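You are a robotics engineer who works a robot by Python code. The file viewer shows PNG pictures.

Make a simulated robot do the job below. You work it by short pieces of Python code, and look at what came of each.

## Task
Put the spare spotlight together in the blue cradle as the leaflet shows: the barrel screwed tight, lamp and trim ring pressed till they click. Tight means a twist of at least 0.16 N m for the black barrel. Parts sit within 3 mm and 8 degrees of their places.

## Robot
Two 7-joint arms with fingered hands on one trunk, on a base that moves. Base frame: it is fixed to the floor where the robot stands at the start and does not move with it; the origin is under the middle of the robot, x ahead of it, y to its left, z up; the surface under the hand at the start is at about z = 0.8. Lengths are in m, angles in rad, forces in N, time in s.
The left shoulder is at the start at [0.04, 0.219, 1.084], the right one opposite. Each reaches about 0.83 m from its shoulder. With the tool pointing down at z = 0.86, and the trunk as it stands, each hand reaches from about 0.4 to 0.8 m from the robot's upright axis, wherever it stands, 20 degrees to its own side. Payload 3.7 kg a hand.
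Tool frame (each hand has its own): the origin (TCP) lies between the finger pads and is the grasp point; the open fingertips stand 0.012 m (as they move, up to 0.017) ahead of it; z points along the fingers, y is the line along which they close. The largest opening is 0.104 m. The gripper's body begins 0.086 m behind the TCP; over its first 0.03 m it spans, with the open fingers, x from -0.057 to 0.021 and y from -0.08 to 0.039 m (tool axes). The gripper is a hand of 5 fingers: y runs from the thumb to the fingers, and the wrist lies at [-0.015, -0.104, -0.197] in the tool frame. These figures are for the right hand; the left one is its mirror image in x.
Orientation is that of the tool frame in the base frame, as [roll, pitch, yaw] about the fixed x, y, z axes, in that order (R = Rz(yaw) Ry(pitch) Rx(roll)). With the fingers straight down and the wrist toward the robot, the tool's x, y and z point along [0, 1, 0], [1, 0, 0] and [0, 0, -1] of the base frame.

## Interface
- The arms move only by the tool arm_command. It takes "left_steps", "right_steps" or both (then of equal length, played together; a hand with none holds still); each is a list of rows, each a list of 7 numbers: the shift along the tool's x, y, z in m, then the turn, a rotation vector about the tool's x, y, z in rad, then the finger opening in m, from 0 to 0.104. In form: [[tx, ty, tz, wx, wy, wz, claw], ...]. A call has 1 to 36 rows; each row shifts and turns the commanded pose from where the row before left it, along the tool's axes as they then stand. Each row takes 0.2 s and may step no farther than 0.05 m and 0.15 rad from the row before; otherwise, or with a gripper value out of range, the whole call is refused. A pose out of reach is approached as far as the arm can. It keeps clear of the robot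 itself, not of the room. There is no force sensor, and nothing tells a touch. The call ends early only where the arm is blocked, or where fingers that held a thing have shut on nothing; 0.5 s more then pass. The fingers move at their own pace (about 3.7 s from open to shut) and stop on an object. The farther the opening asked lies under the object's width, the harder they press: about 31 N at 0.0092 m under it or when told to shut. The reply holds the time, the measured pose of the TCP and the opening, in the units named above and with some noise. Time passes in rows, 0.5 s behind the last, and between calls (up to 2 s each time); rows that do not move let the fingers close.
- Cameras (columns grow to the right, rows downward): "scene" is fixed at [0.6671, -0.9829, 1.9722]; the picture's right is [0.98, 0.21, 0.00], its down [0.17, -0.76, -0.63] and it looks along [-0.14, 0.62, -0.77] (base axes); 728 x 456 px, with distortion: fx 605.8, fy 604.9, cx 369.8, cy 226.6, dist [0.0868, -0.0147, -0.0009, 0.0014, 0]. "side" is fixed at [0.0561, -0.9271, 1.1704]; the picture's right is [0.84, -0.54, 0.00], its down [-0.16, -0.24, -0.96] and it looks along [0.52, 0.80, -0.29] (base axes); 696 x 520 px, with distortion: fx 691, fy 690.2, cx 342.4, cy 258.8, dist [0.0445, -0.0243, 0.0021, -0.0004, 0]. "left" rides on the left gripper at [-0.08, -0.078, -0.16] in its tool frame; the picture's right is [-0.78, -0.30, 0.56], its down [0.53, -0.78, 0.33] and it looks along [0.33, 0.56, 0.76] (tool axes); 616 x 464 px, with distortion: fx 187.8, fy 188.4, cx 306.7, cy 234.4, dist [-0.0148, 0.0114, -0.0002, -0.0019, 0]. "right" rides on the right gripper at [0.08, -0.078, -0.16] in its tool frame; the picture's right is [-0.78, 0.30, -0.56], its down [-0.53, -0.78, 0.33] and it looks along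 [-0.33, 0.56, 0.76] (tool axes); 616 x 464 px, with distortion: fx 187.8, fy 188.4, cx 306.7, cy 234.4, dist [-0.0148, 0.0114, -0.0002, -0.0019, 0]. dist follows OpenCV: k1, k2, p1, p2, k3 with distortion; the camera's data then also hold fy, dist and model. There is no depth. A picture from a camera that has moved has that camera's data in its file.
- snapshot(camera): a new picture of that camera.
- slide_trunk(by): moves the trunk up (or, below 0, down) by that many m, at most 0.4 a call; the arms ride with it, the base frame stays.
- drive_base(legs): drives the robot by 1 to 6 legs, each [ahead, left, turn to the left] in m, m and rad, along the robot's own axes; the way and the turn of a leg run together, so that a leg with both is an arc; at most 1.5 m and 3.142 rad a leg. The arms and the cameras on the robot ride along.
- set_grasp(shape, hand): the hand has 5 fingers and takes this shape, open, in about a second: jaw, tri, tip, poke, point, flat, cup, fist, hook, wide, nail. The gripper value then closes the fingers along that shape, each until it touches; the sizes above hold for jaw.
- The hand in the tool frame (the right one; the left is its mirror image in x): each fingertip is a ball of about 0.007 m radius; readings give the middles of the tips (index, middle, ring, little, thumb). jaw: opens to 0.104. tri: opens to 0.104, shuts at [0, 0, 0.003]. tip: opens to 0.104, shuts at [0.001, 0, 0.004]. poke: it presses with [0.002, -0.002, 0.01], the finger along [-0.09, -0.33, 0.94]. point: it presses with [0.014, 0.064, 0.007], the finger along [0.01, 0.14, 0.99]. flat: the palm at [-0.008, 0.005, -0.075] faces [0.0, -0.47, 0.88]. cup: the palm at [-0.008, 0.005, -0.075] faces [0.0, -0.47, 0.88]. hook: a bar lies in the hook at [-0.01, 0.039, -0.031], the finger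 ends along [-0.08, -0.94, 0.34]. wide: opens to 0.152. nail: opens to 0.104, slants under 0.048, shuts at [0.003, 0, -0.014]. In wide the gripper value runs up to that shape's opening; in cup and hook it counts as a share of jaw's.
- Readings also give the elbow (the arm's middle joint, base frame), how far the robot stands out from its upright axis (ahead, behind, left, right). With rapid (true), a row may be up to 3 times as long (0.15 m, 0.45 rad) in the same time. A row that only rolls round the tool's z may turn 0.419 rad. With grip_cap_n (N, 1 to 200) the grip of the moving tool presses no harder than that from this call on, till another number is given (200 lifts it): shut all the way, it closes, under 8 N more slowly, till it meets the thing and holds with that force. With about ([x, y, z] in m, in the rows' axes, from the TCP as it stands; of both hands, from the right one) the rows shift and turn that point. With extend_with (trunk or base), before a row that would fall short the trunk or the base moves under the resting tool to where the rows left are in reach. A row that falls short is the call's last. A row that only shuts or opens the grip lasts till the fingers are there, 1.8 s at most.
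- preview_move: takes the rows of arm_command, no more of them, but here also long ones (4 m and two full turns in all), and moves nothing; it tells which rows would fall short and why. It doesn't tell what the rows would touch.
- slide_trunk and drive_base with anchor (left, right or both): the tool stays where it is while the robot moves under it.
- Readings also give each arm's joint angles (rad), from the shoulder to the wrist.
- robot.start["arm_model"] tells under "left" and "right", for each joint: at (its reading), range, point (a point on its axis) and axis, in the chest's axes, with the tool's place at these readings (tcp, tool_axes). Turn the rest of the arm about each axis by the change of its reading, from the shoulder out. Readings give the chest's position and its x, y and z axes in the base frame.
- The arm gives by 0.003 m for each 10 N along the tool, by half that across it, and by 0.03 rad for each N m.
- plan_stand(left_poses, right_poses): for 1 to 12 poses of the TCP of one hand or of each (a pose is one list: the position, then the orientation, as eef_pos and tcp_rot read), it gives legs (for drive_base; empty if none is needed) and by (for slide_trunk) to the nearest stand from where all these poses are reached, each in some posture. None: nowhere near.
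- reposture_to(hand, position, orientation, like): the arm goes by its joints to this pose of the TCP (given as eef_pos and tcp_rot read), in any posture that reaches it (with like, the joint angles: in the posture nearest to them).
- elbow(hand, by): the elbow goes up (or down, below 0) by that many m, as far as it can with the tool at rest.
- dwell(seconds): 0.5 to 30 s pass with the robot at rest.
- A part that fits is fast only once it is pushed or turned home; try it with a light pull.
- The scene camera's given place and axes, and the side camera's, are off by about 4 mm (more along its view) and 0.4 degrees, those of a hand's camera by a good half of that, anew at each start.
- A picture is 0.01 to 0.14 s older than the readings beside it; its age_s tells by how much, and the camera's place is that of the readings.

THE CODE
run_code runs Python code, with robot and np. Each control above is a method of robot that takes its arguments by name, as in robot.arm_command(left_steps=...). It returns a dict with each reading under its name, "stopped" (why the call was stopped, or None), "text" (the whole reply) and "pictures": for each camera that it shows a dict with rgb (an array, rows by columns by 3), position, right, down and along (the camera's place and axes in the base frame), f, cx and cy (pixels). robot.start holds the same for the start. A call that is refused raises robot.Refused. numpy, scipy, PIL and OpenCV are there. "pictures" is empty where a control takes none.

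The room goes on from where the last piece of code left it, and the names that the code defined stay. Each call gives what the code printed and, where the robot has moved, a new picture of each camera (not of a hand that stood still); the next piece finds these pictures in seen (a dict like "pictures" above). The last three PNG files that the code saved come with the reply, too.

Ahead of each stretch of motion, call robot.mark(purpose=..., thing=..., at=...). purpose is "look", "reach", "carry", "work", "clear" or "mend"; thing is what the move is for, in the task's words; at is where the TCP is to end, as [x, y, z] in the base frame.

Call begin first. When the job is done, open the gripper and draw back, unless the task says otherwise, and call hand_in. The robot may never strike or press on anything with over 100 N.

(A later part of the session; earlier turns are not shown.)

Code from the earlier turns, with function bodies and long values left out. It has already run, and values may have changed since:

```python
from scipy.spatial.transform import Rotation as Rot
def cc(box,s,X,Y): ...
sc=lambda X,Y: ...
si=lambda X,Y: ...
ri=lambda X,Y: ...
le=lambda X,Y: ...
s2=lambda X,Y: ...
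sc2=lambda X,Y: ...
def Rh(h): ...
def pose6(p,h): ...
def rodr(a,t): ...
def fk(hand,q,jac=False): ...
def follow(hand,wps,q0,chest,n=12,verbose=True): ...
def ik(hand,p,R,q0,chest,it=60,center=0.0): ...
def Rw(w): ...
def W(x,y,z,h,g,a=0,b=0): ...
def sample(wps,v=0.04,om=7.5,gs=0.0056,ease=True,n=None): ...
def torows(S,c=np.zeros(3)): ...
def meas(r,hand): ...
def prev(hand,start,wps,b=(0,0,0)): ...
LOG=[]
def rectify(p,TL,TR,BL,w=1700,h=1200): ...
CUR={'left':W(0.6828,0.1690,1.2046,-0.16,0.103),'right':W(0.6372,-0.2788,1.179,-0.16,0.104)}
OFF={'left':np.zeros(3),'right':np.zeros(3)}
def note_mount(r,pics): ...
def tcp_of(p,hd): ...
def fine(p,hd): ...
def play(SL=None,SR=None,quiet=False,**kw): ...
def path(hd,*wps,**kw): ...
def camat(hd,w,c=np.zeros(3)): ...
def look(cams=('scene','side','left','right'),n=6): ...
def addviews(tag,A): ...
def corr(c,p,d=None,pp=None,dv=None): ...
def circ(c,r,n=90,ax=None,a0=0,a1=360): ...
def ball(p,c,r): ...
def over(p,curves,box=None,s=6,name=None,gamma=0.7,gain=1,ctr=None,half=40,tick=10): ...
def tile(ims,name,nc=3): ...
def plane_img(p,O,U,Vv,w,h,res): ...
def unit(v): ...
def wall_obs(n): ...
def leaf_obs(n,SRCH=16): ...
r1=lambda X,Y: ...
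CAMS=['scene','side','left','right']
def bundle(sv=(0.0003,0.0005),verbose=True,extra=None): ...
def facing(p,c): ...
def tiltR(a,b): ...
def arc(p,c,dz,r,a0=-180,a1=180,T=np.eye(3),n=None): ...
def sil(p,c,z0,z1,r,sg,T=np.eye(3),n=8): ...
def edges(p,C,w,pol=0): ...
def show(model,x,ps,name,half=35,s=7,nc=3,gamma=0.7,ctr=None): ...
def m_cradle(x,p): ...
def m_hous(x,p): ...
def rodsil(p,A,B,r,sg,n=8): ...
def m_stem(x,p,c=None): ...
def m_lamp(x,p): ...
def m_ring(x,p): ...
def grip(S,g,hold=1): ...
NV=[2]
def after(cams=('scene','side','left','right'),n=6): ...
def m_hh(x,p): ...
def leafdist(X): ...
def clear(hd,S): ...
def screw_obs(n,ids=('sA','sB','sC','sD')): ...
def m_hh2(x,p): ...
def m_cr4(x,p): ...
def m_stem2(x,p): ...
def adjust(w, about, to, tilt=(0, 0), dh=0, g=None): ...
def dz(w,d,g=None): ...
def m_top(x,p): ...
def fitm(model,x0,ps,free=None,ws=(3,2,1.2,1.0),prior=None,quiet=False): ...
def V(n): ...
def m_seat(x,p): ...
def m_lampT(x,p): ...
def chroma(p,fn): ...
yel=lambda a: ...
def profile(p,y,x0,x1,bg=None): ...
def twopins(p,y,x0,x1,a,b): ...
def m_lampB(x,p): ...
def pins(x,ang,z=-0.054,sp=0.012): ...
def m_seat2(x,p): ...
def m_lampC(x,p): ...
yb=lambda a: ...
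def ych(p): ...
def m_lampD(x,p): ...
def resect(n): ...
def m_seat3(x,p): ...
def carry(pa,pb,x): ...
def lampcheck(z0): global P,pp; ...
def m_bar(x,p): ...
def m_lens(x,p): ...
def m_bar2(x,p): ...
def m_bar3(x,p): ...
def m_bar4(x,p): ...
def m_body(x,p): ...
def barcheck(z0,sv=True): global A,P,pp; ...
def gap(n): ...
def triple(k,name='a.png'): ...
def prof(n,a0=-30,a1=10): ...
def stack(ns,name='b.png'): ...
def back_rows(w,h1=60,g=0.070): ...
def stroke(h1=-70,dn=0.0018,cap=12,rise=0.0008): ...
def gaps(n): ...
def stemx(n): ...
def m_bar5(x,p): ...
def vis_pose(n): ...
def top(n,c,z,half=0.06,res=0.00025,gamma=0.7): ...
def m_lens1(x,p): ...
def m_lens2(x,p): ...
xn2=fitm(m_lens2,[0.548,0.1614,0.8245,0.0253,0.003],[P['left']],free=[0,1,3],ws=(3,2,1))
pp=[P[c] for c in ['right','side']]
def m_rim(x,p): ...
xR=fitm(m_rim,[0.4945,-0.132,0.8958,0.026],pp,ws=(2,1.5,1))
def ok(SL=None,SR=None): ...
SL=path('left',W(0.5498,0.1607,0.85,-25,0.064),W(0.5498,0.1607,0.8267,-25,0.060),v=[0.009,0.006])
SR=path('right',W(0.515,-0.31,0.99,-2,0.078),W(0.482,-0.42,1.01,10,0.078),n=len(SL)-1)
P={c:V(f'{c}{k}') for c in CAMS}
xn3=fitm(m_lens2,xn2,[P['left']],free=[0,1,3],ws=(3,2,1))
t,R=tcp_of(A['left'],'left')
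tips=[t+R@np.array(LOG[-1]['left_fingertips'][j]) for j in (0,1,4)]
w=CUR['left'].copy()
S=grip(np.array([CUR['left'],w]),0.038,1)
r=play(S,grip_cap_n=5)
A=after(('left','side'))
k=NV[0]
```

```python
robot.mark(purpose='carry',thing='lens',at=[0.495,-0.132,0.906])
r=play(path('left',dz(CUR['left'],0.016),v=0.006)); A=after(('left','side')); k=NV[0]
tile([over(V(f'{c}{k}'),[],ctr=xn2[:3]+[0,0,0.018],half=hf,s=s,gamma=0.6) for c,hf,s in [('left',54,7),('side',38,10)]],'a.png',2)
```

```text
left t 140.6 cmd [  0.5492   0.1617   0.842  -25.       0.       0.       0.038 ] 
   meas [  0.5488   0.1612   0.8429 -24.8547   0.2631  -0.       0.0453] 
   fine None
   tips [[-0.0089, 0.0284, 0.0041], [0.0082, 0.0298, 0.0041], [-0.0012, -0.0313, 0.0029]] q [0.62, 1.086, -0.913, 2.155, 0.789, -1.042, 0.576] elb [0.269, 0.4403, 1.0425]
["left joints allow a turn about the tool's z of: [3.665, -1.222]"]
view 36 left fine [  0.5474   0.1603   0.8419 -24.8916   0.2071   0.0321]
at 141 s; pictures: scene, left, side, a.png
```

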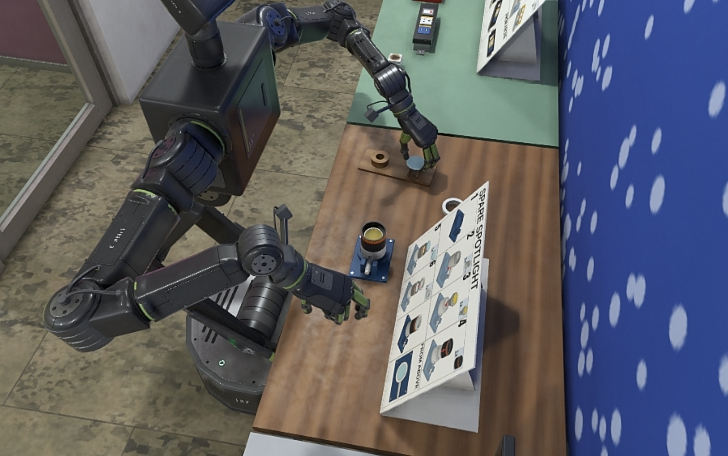

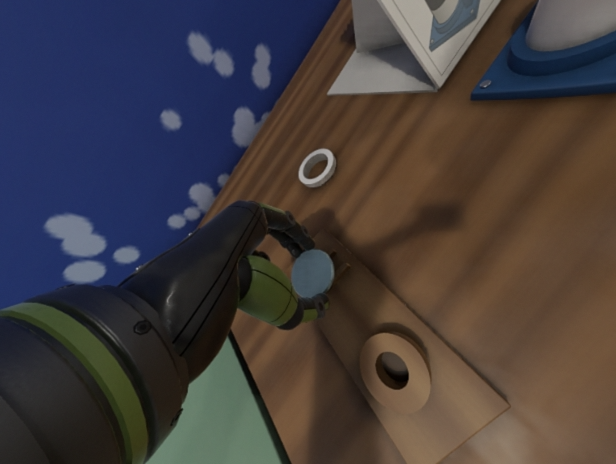

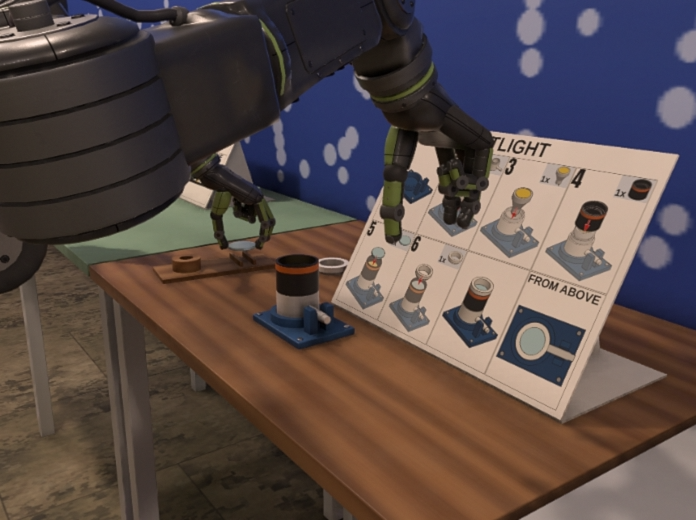

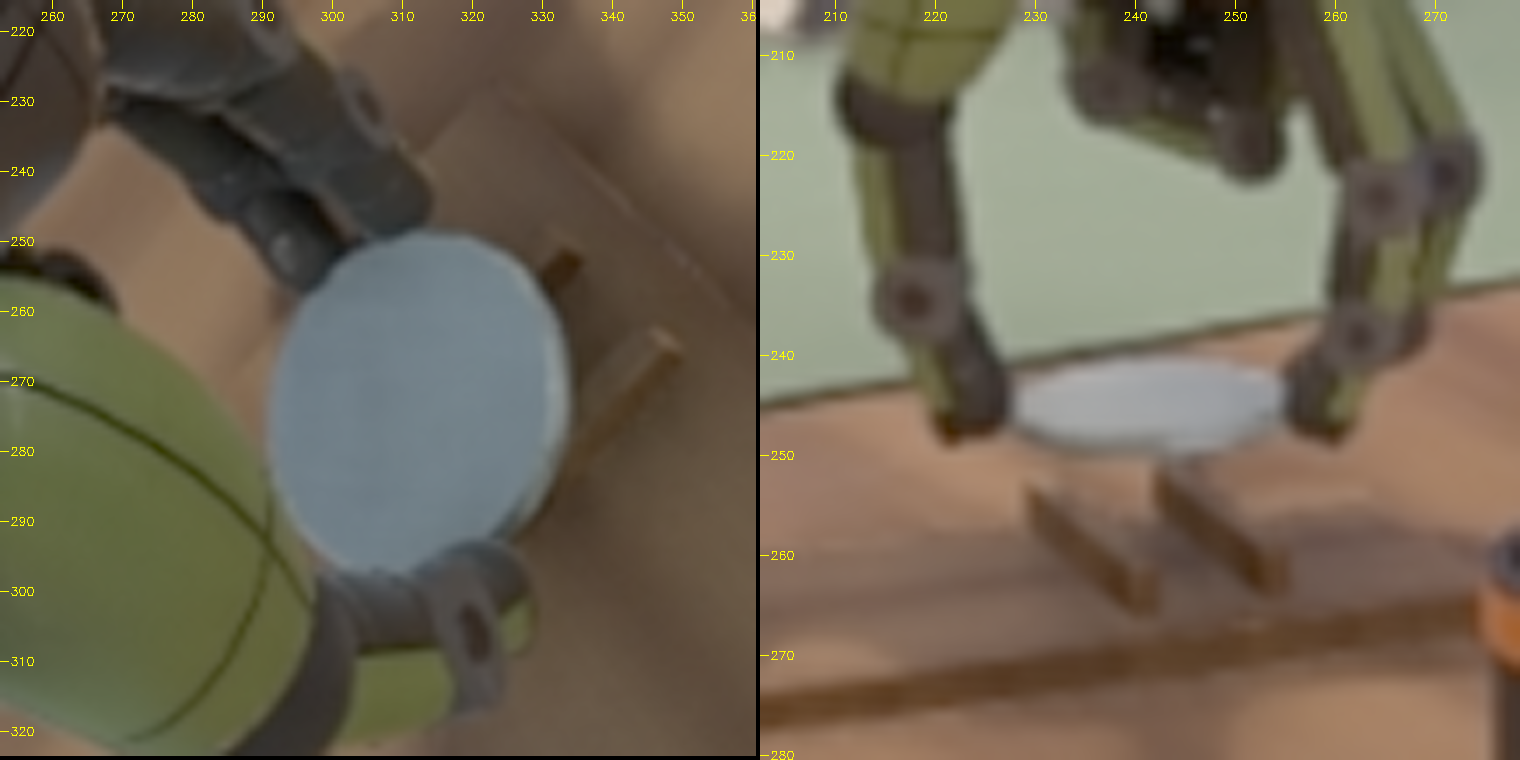

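```python
SL=path('left',W(0.545,0.135,0.89,-27,0.038),W(0.515,-0.03,0.932,-33,0.038),W(0.4975,-0.125,0.926,-36,0.038),W(0.497,-0.1322,0.917,-36,0.038),v=[0.016,0.028,0.024,0.008])
ok(SL); clear('left',SL)
r=play(SL); A=after(n=12); k=NV[0]
for c in ('left','right'): print(wall_obs(f'{c}{k}')); resect(f'{c}{k}')
P={c:V(f'{c}{k}') for c in CAMS}; c0=[0.495,-0.132,0.9]
tile([over(P['side'],[],ctr=c0,half=40,s=9,gamma=0.7),over(P['left'],[],ctr=c0,half=45,s=8),over(P['scene'],[],ctr=c0,half=30,s=12),over(P['right'],[],ctr=c0,half=72,s=5)],'a.png',2)
```

```text
leaflet clearance [0.0586 0.0799 0.09   0.2606 0.2236 0.1656]
left t 145.1 cmd [  0.497   -0.1322   0.917  -36.       0.       0.       0.038 ] 
   meas [  0.495   -0.1332   0.9181 -35.7981   0.0913   0.1719   0.0437] 
   fine None
   tips [[-0.0089, 0.0284, 0.0041], [0.0082, 0.0298, 0.0041], [-0.0001, -0.0306, 0.0039]] q [0.984, 0.188, -1.208, 2.079, 0.579, -1.656, 0.902] elb [0.4298, 0.206, 0.9953]
["left joints allow a turn about the tool's z of: [3.84, -0.524]"]
view 37 left fine [  0.4964  -0.1333   0.918  -35.8973  -0.1114   0.1425]
view 37 right fine [ 0.4807 -0.4206  1.0077  9.6162  0.255   0.341 ]
0
left37 35 [ 0.53  0.04 -0.31  0.58  0.32 -1.47]
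5
right37 39 [ 0.35 -0.34 -0.43 -1.03 -1.55 -0.39]
at 145 s; pictures: scene, left, side, a.png
```

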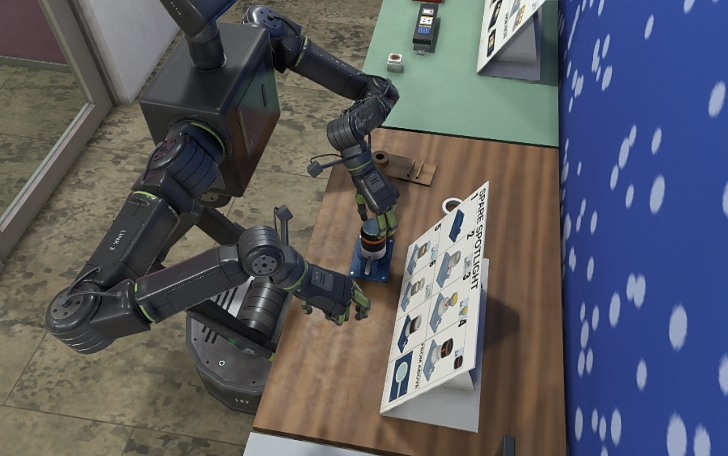

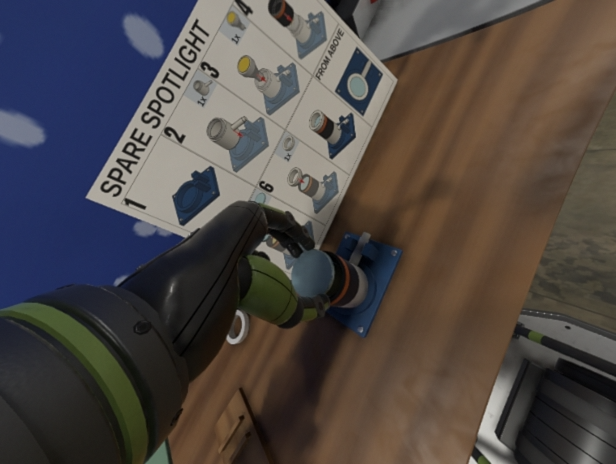

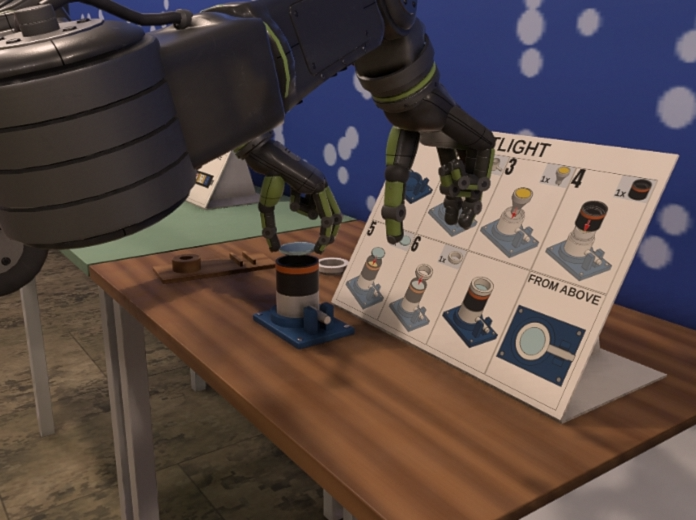

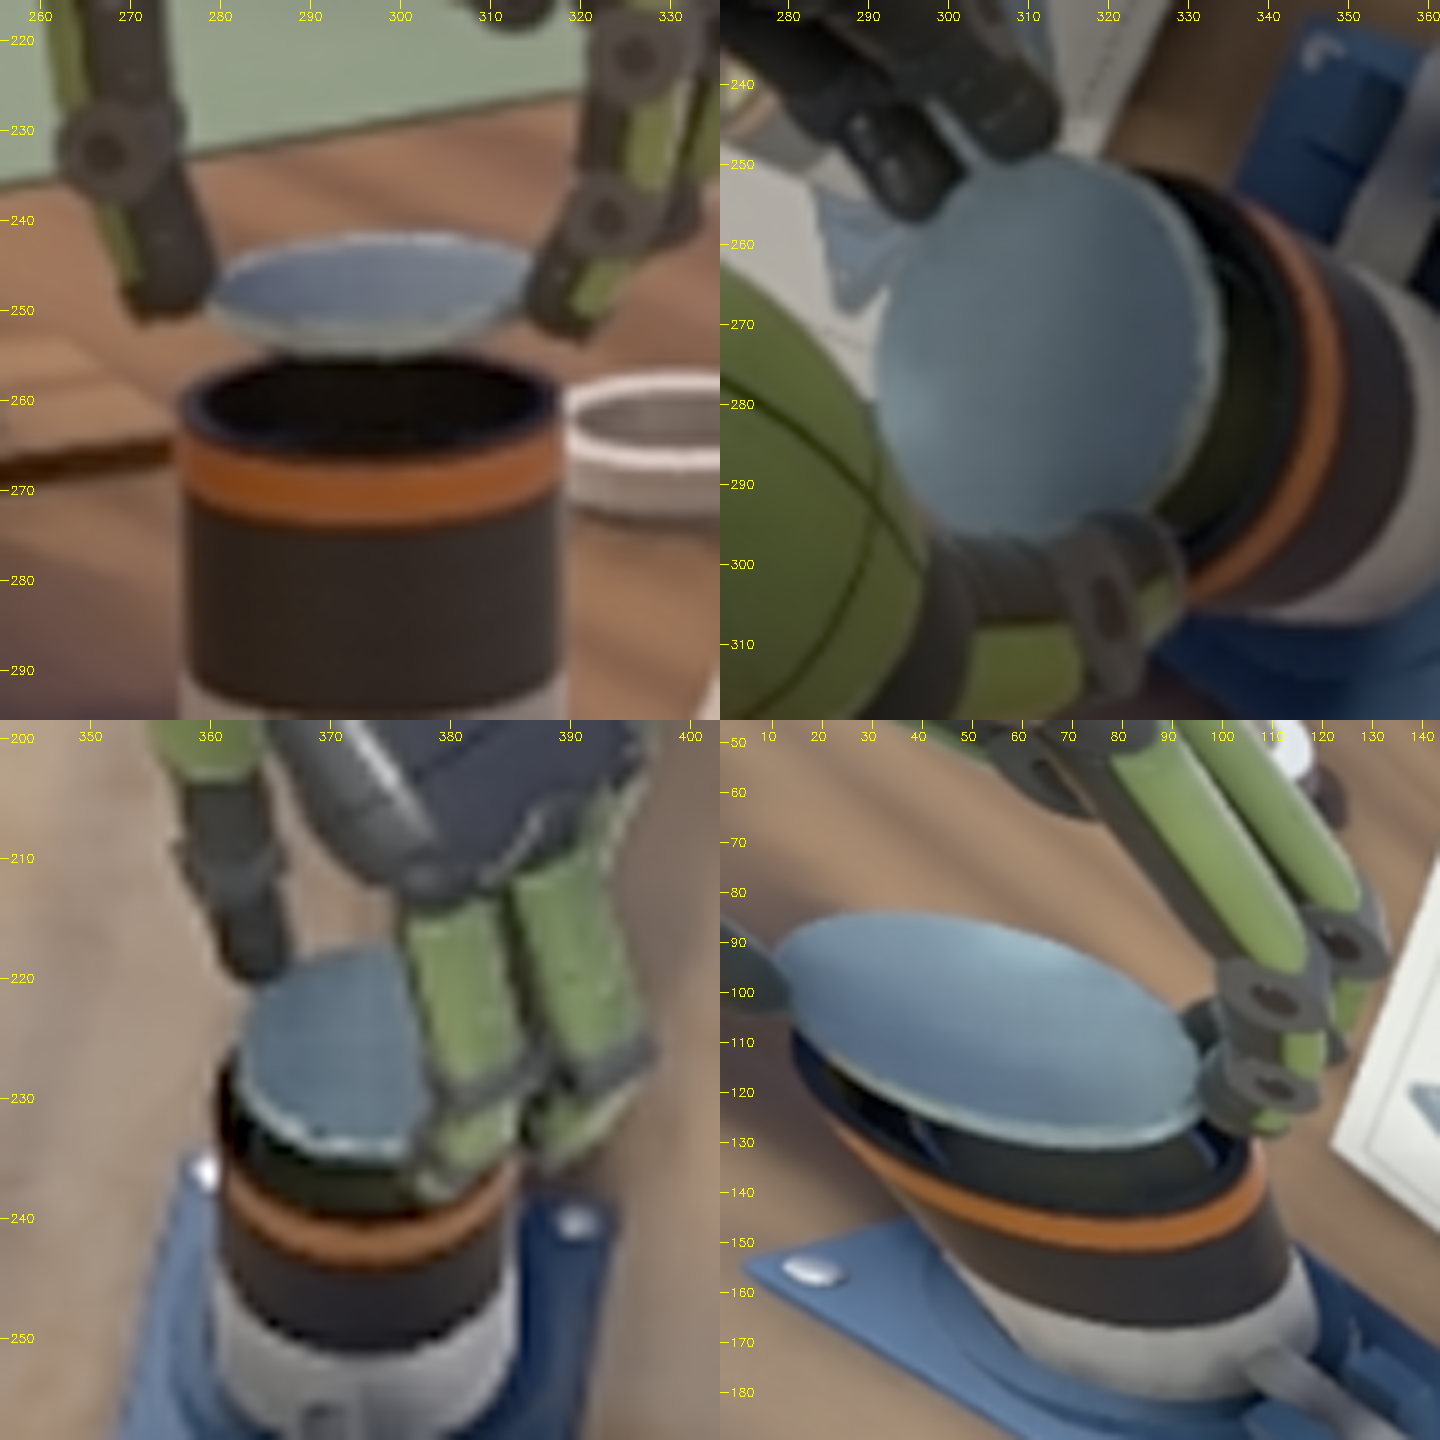

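```python
def m_lens3(x,p):
    c=x[:3]; T=tiltR(x[3],x[4]); far,near={'left':([(155,205)],[(-35,85)]),'right':([(130,260)],[(-60,30)]),'side':([(125,250)],[(-65,50)])}[p['cam']]
    return [arc(p,c,x[6]/2,x[5],a,b,T) for a,b in far]+[(arc(p,c,-x[6]/2,x[5],a,b,T),-1) for a,b in near]
def m_bar6(x,p):
    c=x[:3]; a,b={'right':(-60,50),'left':(-55,65),'side':(-70,70)}[p['cam']]
    L=[(arc(p,c,-0.0016,0.0295,a,b),1),(arc(p,c,-0.0104,0.0295,a,b),-1)]
    if p['cam']=='left': L+=[(arc(p,c,-0.0416,0.0293,a,b),1)]
    else: L+=[sil(p,c,-0.068,-0.015,0.0295,s,n=14) for s in (1,-1)]
    return L
pp=[P[c] for c in ['left','right','side']]
xR=fitm(m_bar6,xR[:3],pp,ws=(2,1.5,1))
xN=fitm(m_lens3,[0.495,-0.133,0.9135,0,0,0.0253,0.003],pp,ws=(3,2,1.5,1))
for p in pp:
    a=fitm(m_bar6,xR,[p],free=[0,1],ws=(1,1),quiet=True); b=fitm(m_lens3,xN,[p],free=[0,1],ws=(1,1),quiet=True); print(p['cam'],a[:2],b[:2],b[:2]-a[:2])
tile([over(p,[C[0] if isinstance(C,tuple) else C for C in m_lens3(xN,p)+m_bar6(xR,p)],ctr=c0,half=hf,s=s) for p,hf,s in zip(pp,(44,66,33),(6,4,8))],'a.png')
```

```text
fit [ 0.4951 -0.1322  0.8959] sd(mm) [0.05 0.08 0.08] med 0.17
fit [ 0.4957 -0.1329  0.9128 -0.0166  0.0396  0.0246  0.006 ] sd(mm) [ 0.12  0.1   0.11  8.73 14.42  0.12  0.77] med 0.11
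left [ 0.4952 -0.132 ] [ 0.4958 -0.1329] [ 0.0006 -0.0009]
right [ 0.495  -0.1324] [ 0.4957 -0.1329] [ 0.0007 -0.0006]
side [ 0.4952 -0.132 ] [ 0.4957 -0.1329] [ 0.0006 -0.0009]
at 145 s; pictures: a.png
```

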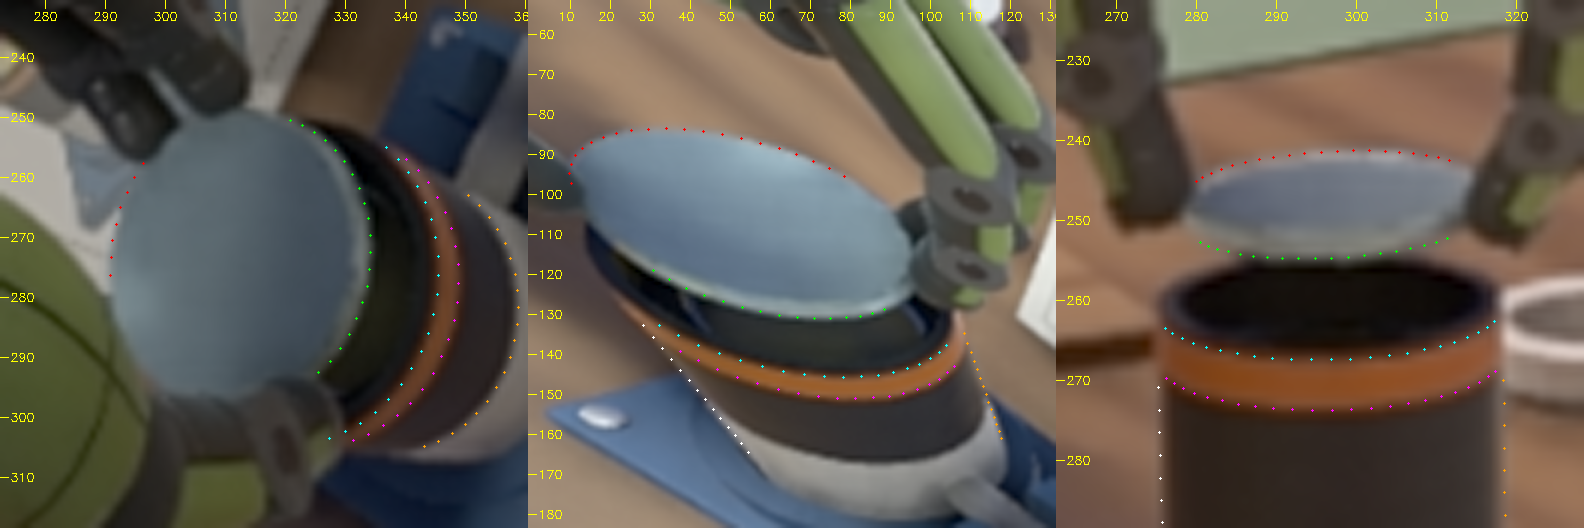

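```python
w1=adjust(CUR['left'],xN[:3],[0.4951,-0.1322,0.9003],(-0.008,0.02))
r=play(path('left',w1,v=0.004)); A=after(n=12); k=NV[0]
for c in ('left','right'): wall_obs(f'{c}{k}'); resect(f'{c}{k}')
P={c:V(f'{c}{k}') for c in CAMS}; pp=[P[c] for c in ['left','right','side']]
xR=fitm(m_bar6,xR[:3],pp,ws=(2,1.5,1))
xp=carry(V(f'left{k-1}'),P['left'],xN); print(xp)
xN2=fitm(m_lens3,xp,pp,free=[0,1,2,3,4],ws=(1.5,1))
tile([over(p,[],ctr=[0.495,-0.132,0.895],half=hf,s=s) for p,hf,s in zip(pp,(44,66,33),(6,4,8))],'a.png')
```

```text
left t 146.3 cmd [  0.4964  -0.1316   0.9045 -36.       1.0444   0.6576   0.038 ] 
   meas [  0.4953  -0.1304   0.9065 -35.7364   1.1226   0.4584   0.0438] 
   fine None
   tips [[-0.0089, 0.0284, 0.0041], [0.0086, 0.028, 0.0037], [-0.0001, -0.0306, 0.0039]] q [0.97, 0.192, -1.222, 2.063, 0.572, -1.646, 0.895] elb [0.4272, 0.21, 0.9921]
["left joints allow a turn about the tool's z of: [3.84, -0.524]"]
view 38 left fine [  0.4955  -0.1322   0.9065 -35.9062   1.0727   0.5077]
view 38 right fine [ 0.4806 -0.4207  1.0077  9.6178  0.2369  0.3443]
left38 33 [-0.1   0.48 -0.16  0.53  0.61 -0.32]
right38 39 [ 0.36 -0.3  -0.42 -0.98 -1.55 -0.4 ]
fit [ 0.4951 -0.1322  0.8959] sd(mm) [0.05 0.08 0.08] med 0.19
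[ 0.4952 -0.1311  0.9015 -0.0039  0.023   0.0246  0.006 ]
fit [ 0.495  -0.1311  0.9019 -0.0138  0.0151  0.0246  0.006 ] sd(mm) [0.09 0.1  0.09 4.34 3.49] med 0.12
at 146 s; pictures: scene, left, side, a.png
```

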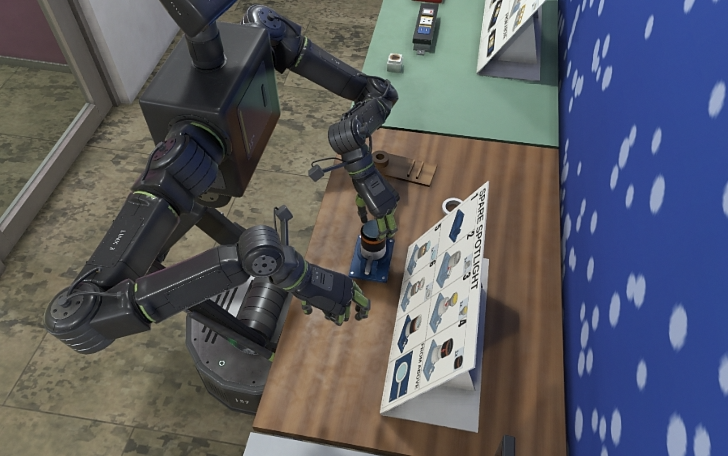

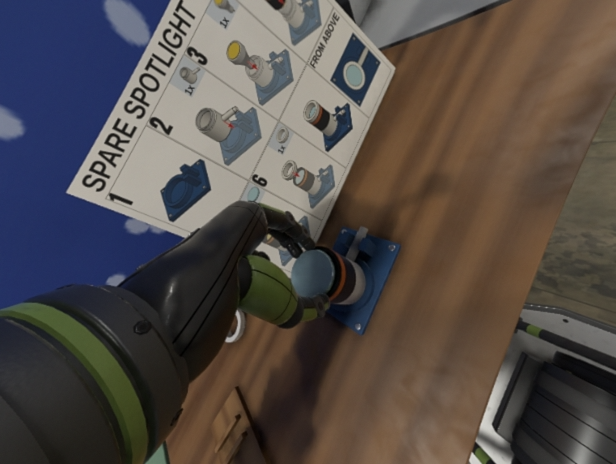

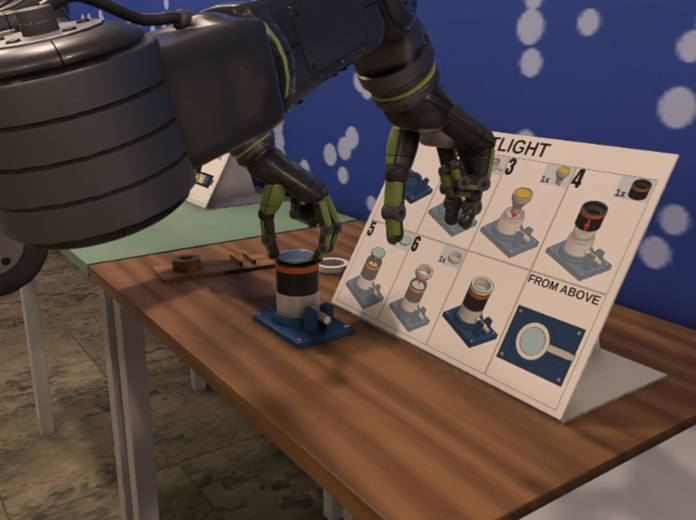

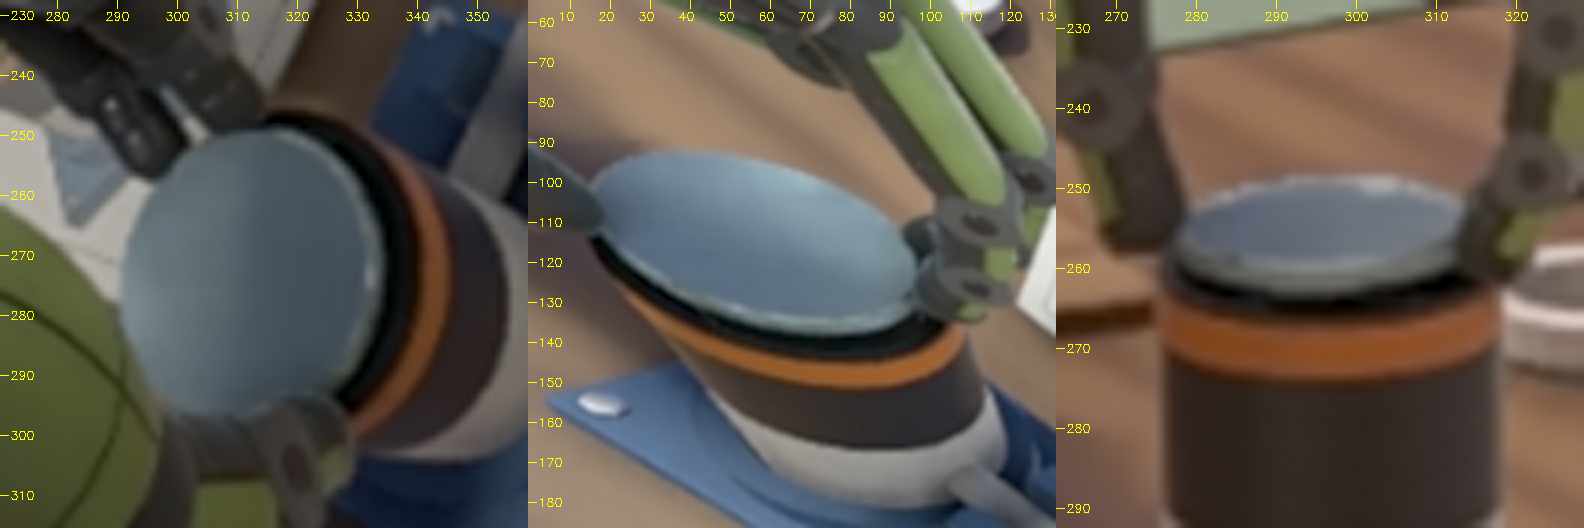

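```python
w1=CUR['left'].copy(); w1[:3]+=[0,-0.001,0.0008]
r=play(path('left',w1,v=0.001,ease=False)); A=after(n=12); k=NV[0]
for c in ('left','right'): wall_obs(f'{c}{k}'); resect(f'{c}{k}')
P={c:V(f'{c}{k}') for c in CAMS}; pp=[P[c] for c in ['left','right','side']]
xR=fitm(m_bar6,xR[:3],pp,ws=(2,1.5,1))
xp=carry(V('left37'),P['left'],xN); print(xp)
xN2=fitm(m_lens3,xp,pp,free=[0,1,2,3,4],ws=(1.5,1))
tile([over(p,[],ctr=[0.495,-0.132,0.895],half=hf,s=s) for p,hf,s in zip(pp,(44,66,33),(6,4,8))],'a.png')
```

```text
left t 146.8 cmd [  0.4964  -0.1326   0.9053 -36.       1.0444   0.6576   0.038 ] 
   meas [  0.4952  -0.1305   0.9064 -35.8502   1.0652   0.573    0.0438] 
   fine None
   tips [[-0.0089, 0.0284, 0.0041], [0.0086, 0.028, 0.0037], [-0.0001, -0.0306, 0.0039]] q [0.97, 0.19, -1.223, 2.063, 0.571, -1.646, 0.897] elb [0.4272, 0.21, 0.9921]
["left joints allow a turn about the tool's z of: [3.84, -0.524]"]
view 39 left fine [  0.4954  -0.1322   0.9065 -35.8966   1.0188   0.5352]
view 39 right fine [ 0.4806 -0.4205  1.0077  9.626   0.2389  0.3326]
left39 33 [-0.04  0.42 -0.11  0.45  0.78 -0.09]
right39 40 [ 0.33 -0.31 -0.38 -1.14 -1.57 -0.46]
fit [ 0.4951 -0.1322  0.8958] sd(mm) [0.05 0.08 0.08] med 0.19
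[ 0.4951 -0.1312  0.9015 -0.0052  0.0234  0.0246  0.006 ]
fit [ 0.4951 -0.1312  0.9017 -0.0207  0.0093  0.0246  0.006 ] sd(mm) [0.09 0.1  0.09 4.32 3.45] med 0.11
at 147 s; pictures: scene, side, a.png
```

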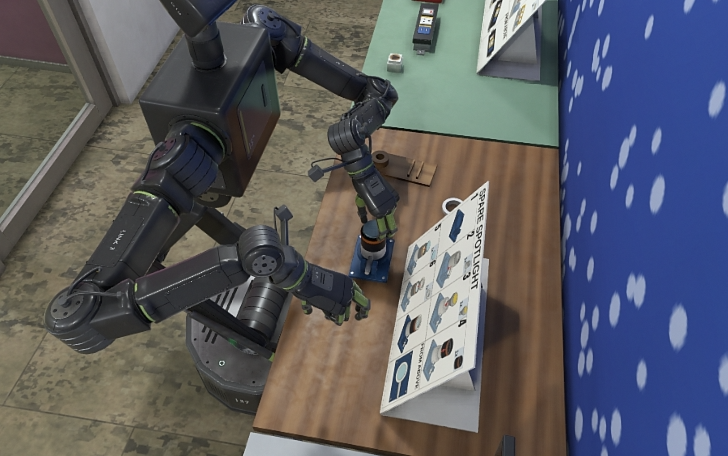

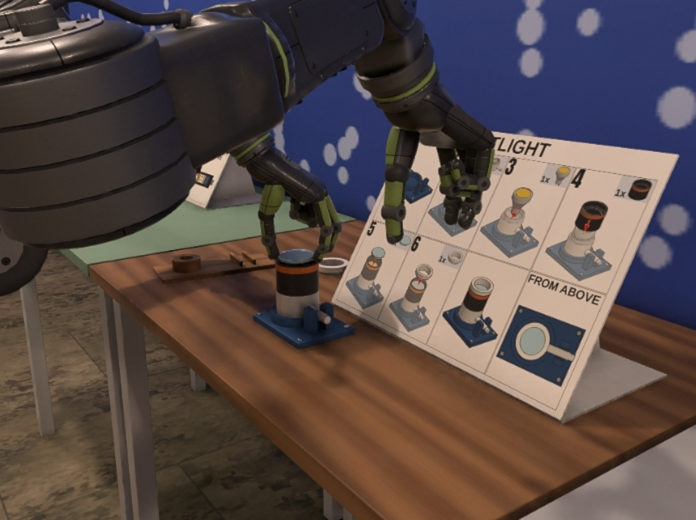

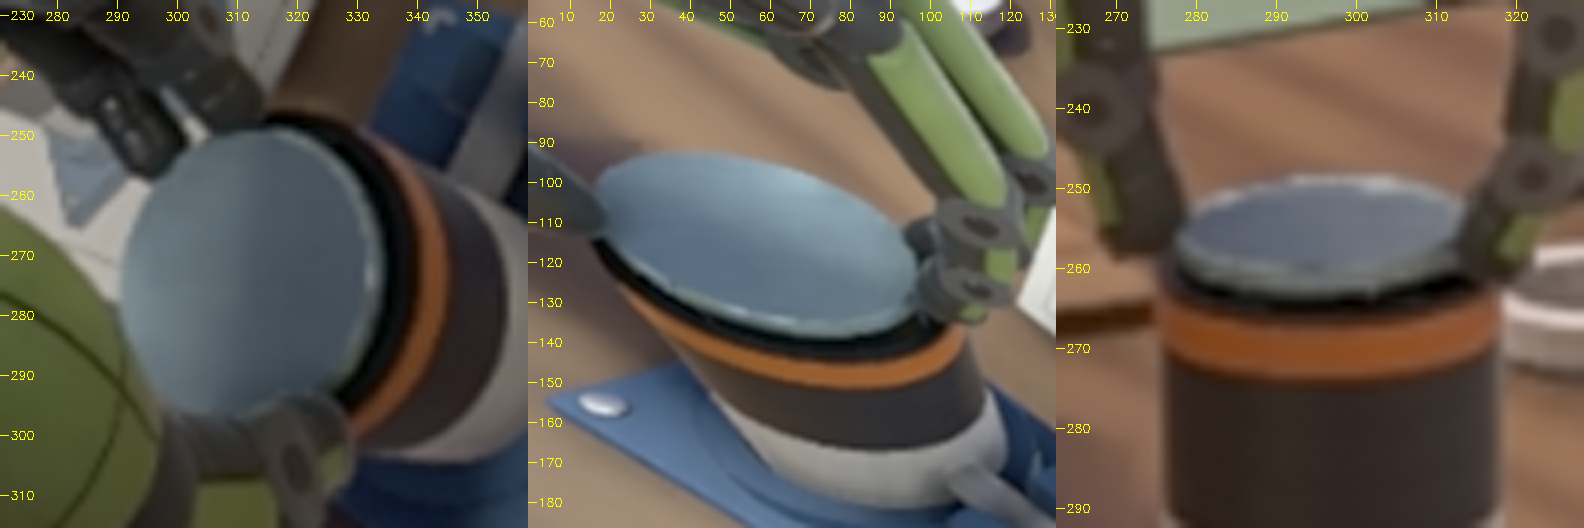

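```python
def lensstep(d):
    global A,P,pp,xR,xN2,r
    w1=CUR['left'].copy(); w1[:3]+=d
    r=play(path('left',w1,v=0.001,ease=False)); A=after(n=10); k=NV[0]
    for c in ('left','right'): wall_obs(f'{c}{k}'); resect(f'{c}{k}')
    P={c:V(f'{c}{k}') for c in CAMS}; pp=[P[c] for c in ['left','right','side']]
    xR=fitm(m_bar6,xR[:3],pp,ws=(2,1.5,1))
    xp=carry(V('left37'),P['left'],xN); print(xp)
    xN2=fitm(m_lens3,xp,pp,free=[0,1,2,3,4],ws=(1.5,1))
    tile([over(p,[],ctr=[0.495,-0.132,0.895],half=hf,s=s) for p,hf,s in zip(pp,(44,66,33),(6,4,8))],'a.png')
lensstep([0,-0.001,-0.0005])
```

```text
left t 147.7 cmd [  0.4964  -0.1336   0.9048 -36.       1.0444   0.6576   0.038 ] 
   meas [  0.4962  -0.1335   0.9061 -35.8502   1.0652   0.573    0.0392] 
   fine None
   tips [[-0.0084, 0.0254, 0.0038], [0.0086, 0.0273, 0.0028], [-0.0014, -0.0251, 0.0031]] q [0.972, 0.183, -1.225, 2.056, 0.569, -1.646, 0.897] elb [0.4301, 0.2049, 0.9912]
["left joints allow a turn about the tool's z of: [3.84, -0.524]"]
view 40 left fine [  0.4959  -0.1343   0.9056 -35.8303   1.1374   0.5588]
view 40 right fine [ 0.4807 -0.4208  1.0076  9.6219  0.2344  0.3459]
left40 33 [ 0.01  0.34 -0.81  0.08  0.59 -0.24]
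right40 39 [ 0.29 -0.35 -0.5  -1.09 -1.58 -0.35]
fit [ 0.495  -0.1321  0.8958] sd(mm) [0.05 0.08 0.08] med 0.19
[ 0.4952 -0.1335  0.9011 -0.0037  0.022   0.0246  0.006 ]
fit [ 0.4948 -0.1333  0.9019  0.0709  0.1333  0.0246  0.006 ] sd(mm) [ 0.35  0.29  0.37 13.74 11.04] med 0.12
at 148 s; pictures: scene, left, side, a.png
```

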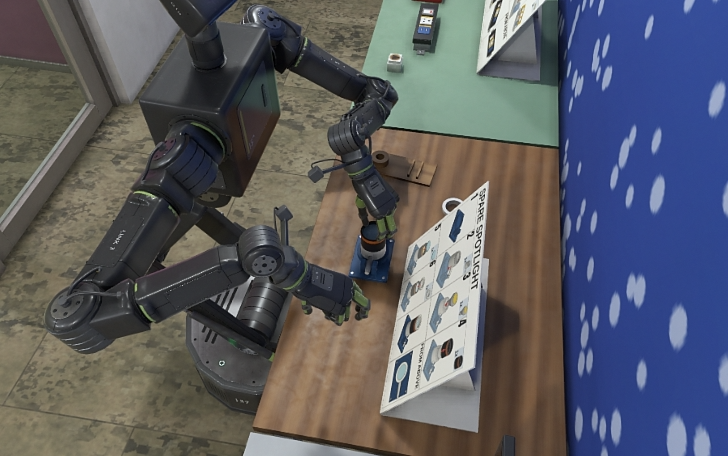

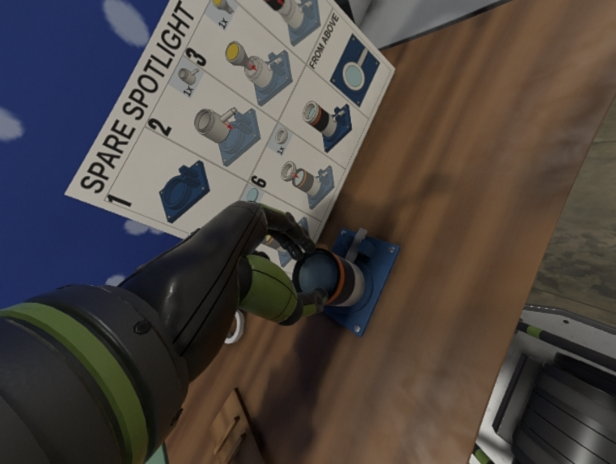

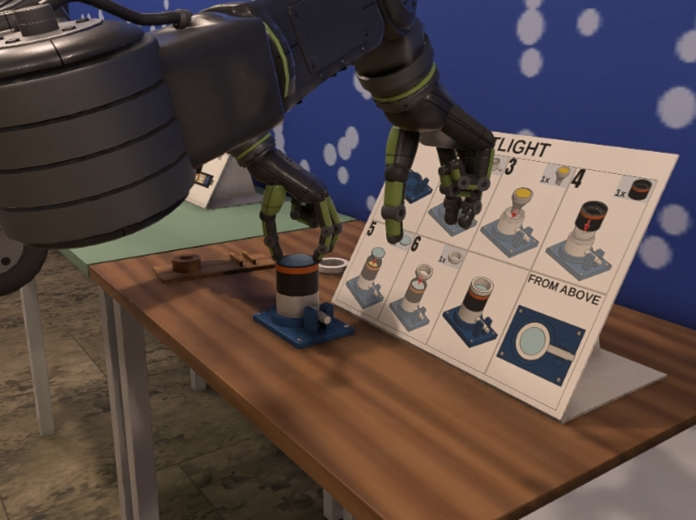

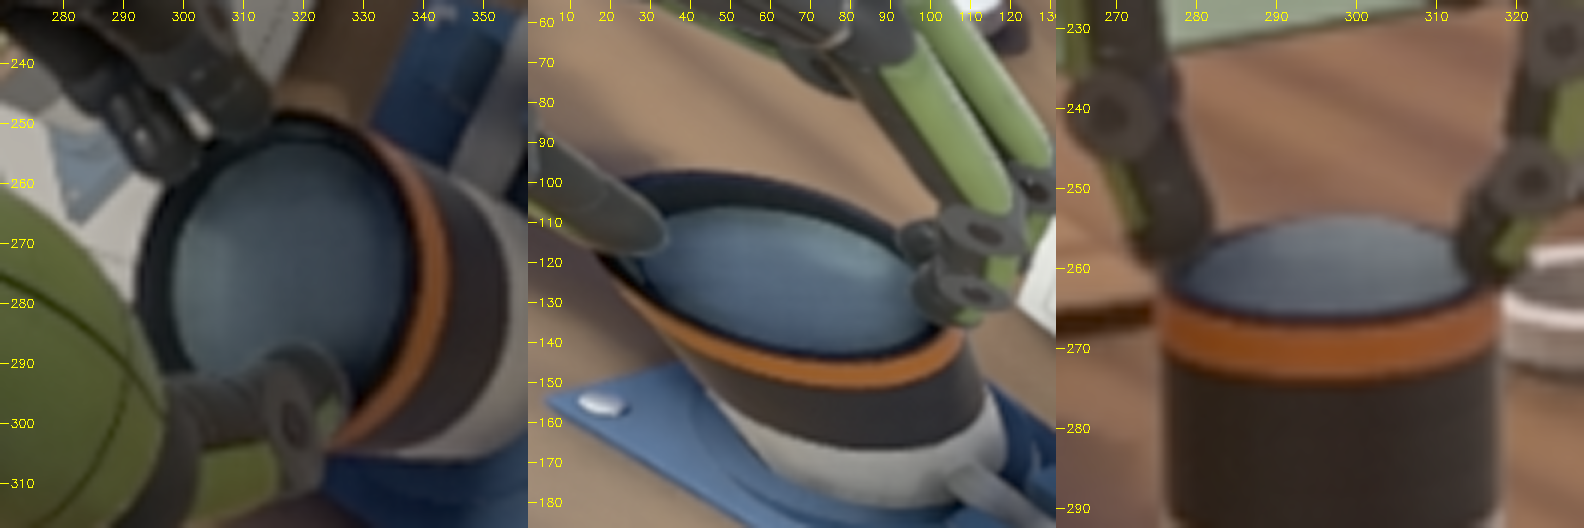

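```python
A=after(n=10); k=NV[0]
for c in ('left','right'): wall_obs(f'{c}{k}'); resect(f'{c}{k}')
P={c:V(f'{c}{k}') for c in CAMS}; pp=[P[c] for c in ['left','right','side','scene']]
print([p['age_s'] for p in pp])
tile([over(p,[],ctr=[0.495,-0.132,0.895],half=hf,s=s,gamma=0.55) for p,hf,s in zip(pp,(44,70,35,25),(8,5,10,14))],'a.png',2)
```

```text
view 41 left fine [  0.4959  -0.1343   0.9056 -35.8308   1.1356   0.5592]
view 41 right fine [ 0.4807 -0.4208  1.0076  9.6223  0.2292  0.3458]
left41 33 [ 0.01  0.34 -0.81  0.08  0.59 -0.25]
right41 39 [ 0.29 -0.36 -0.5  -1.08 -1.58 -0.35]
[0.02, 0.028, 0.113, 0.048]
at 148 s; pictures: a.png
```

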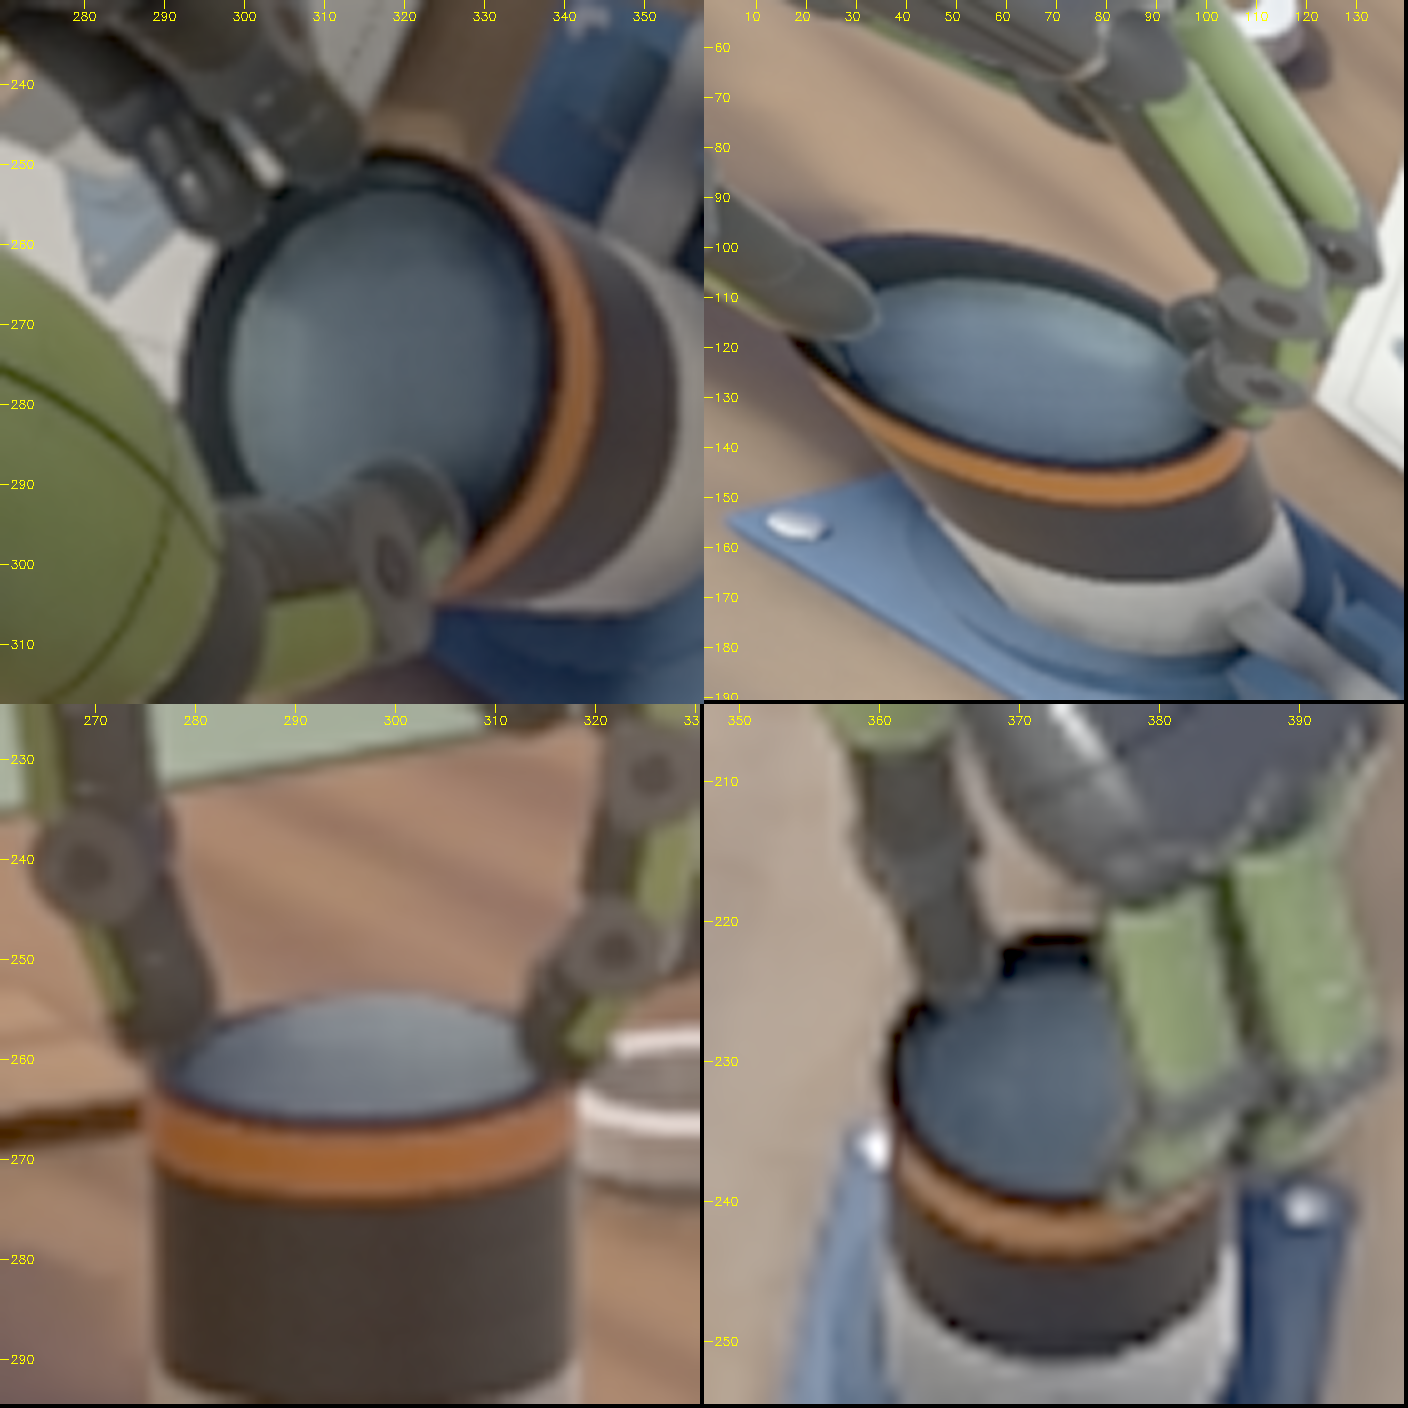

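```python
robot.mark(purpose='clear',thing='lens',at=[0.505,-0.10,0.93])
w=CUR['left']
SL=path('left',dz(w,0.012,0.046),W(0.503,-0.108,0.932,-36,0.056),v=[0.007,0.016])
ok(SL); r=play(SL); A=after(n=10); k=NV[0]
for c in ('left','right'): wall_obs(f'{c}{k}'); resect(f'{c}{k}')
P={c:V(f'{c}{k}') for c in CAMS}; pp=[P[c] for c in ['left','right','side']]
xR=fitm(m_bar6,xR[:3],pp,ws=(2,1.5,1))
def m_lens4(x,p):
    a,b={'left':(130,240),'right':(125,235),'side':(150,210)}[p['cam']]
    return [(arc(p,x[:3],0,0.0246,a,b,tiltR(x[3],x[4])),-1)]
xN4=fitm(m_lens4,[xR[0],xR[1],0.888,0,0],pp,free=[2],ws=(3,2))
xN4=fitm(m_lens4,xN4,pp,ws=(2,1.5,1),prior=lambda z:(z[:2]-xR[:2])/0.002)
tile([over(p,[C[0] for C in m_lens4(xN4,p)],ctr=[0.495,-0.132,0.89],half=hf,s=s,gamma=0.6) for p,hf,s in zip(pp,(44,66,33),(6,4,8))],'a.png')
def m_ring(x,p): return [(arc(p,x[:3],0,x[3]),1),(arc(p,x[:3],0,x[4],90,270),-1),(arc(p,x[:3],-x[5],x[4],-70,70),-1),(arc(p,x[:3],-x[6],x[3],140,220),-1)]
psr=[V(n) for n in ['left9','left10','left11','left33','left34','right27','right29','right16']]
xr=fitm(m_ring,[0.6645,0.0495,0.8175,0.0214,0.0299,0.0096,0.014],psr,ws=(3,2,1.5,1))
show(m_ring,xr,psr[2:],'b.png',half=40,s=6)
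```

```text
left t 149.3 cmd [  0.503  -0.108   0.932 -36.      0.      0.      0.056] 
   meas [  0.5024  -0.1068   0.9325 -35.9126   0.1485   0.1719   0.0552] 
   fine None
   tips [[-0.01, 0.0347, 0.0042], [0.0091, 0.0352, 0.0039], [-0.0001, -0.0367, 0.0034]] q [0.997, 0.253, -1.145, 2.126, 0.644, -1.674, 0.867] elb [0.4289, 0.2293, 1.0]
["left joints allow a turn about the tool's z of: [3.84, -1.92]"]
view 42 left fine [  0.5019  -0.1089   0.9326 -35.9613   0.1793   0.1125]
view 42 right fine [ 0.4808 -0.4206  1.0077  9.6368  0.22    0.3395]
left42 36 [-0.51  0.84 -0.05  1.2   1.75  0.01]
right42 40 [ 0.28 -0.32 -0.43 -1.17 -1.62 -0.37]
fit [ 0.4941 -0.1315  0.8958] sd(mm) [0.05 0.07 0.08] med 0.17
fit [ 0.4941 -0.1315  0.8891  0.      0.    ] sd(mm) [0.09] med 0.1
fit [ 0.4944 -0.1316  0.8887 -0.0157 -0.0082] sd(mm) [ 0.28  0.22  0.27 15.51 16.46] med 0.1
fit [0.6646 0.0494 0.817  0.0215 0.0299 0.0094 0.0209] sd(mm) [0.07 0.03 0.06 0.03 0.04 0.1  0.77] med 0.1
at 149 s; pictures: scene, left, side, a.png, b.png
```

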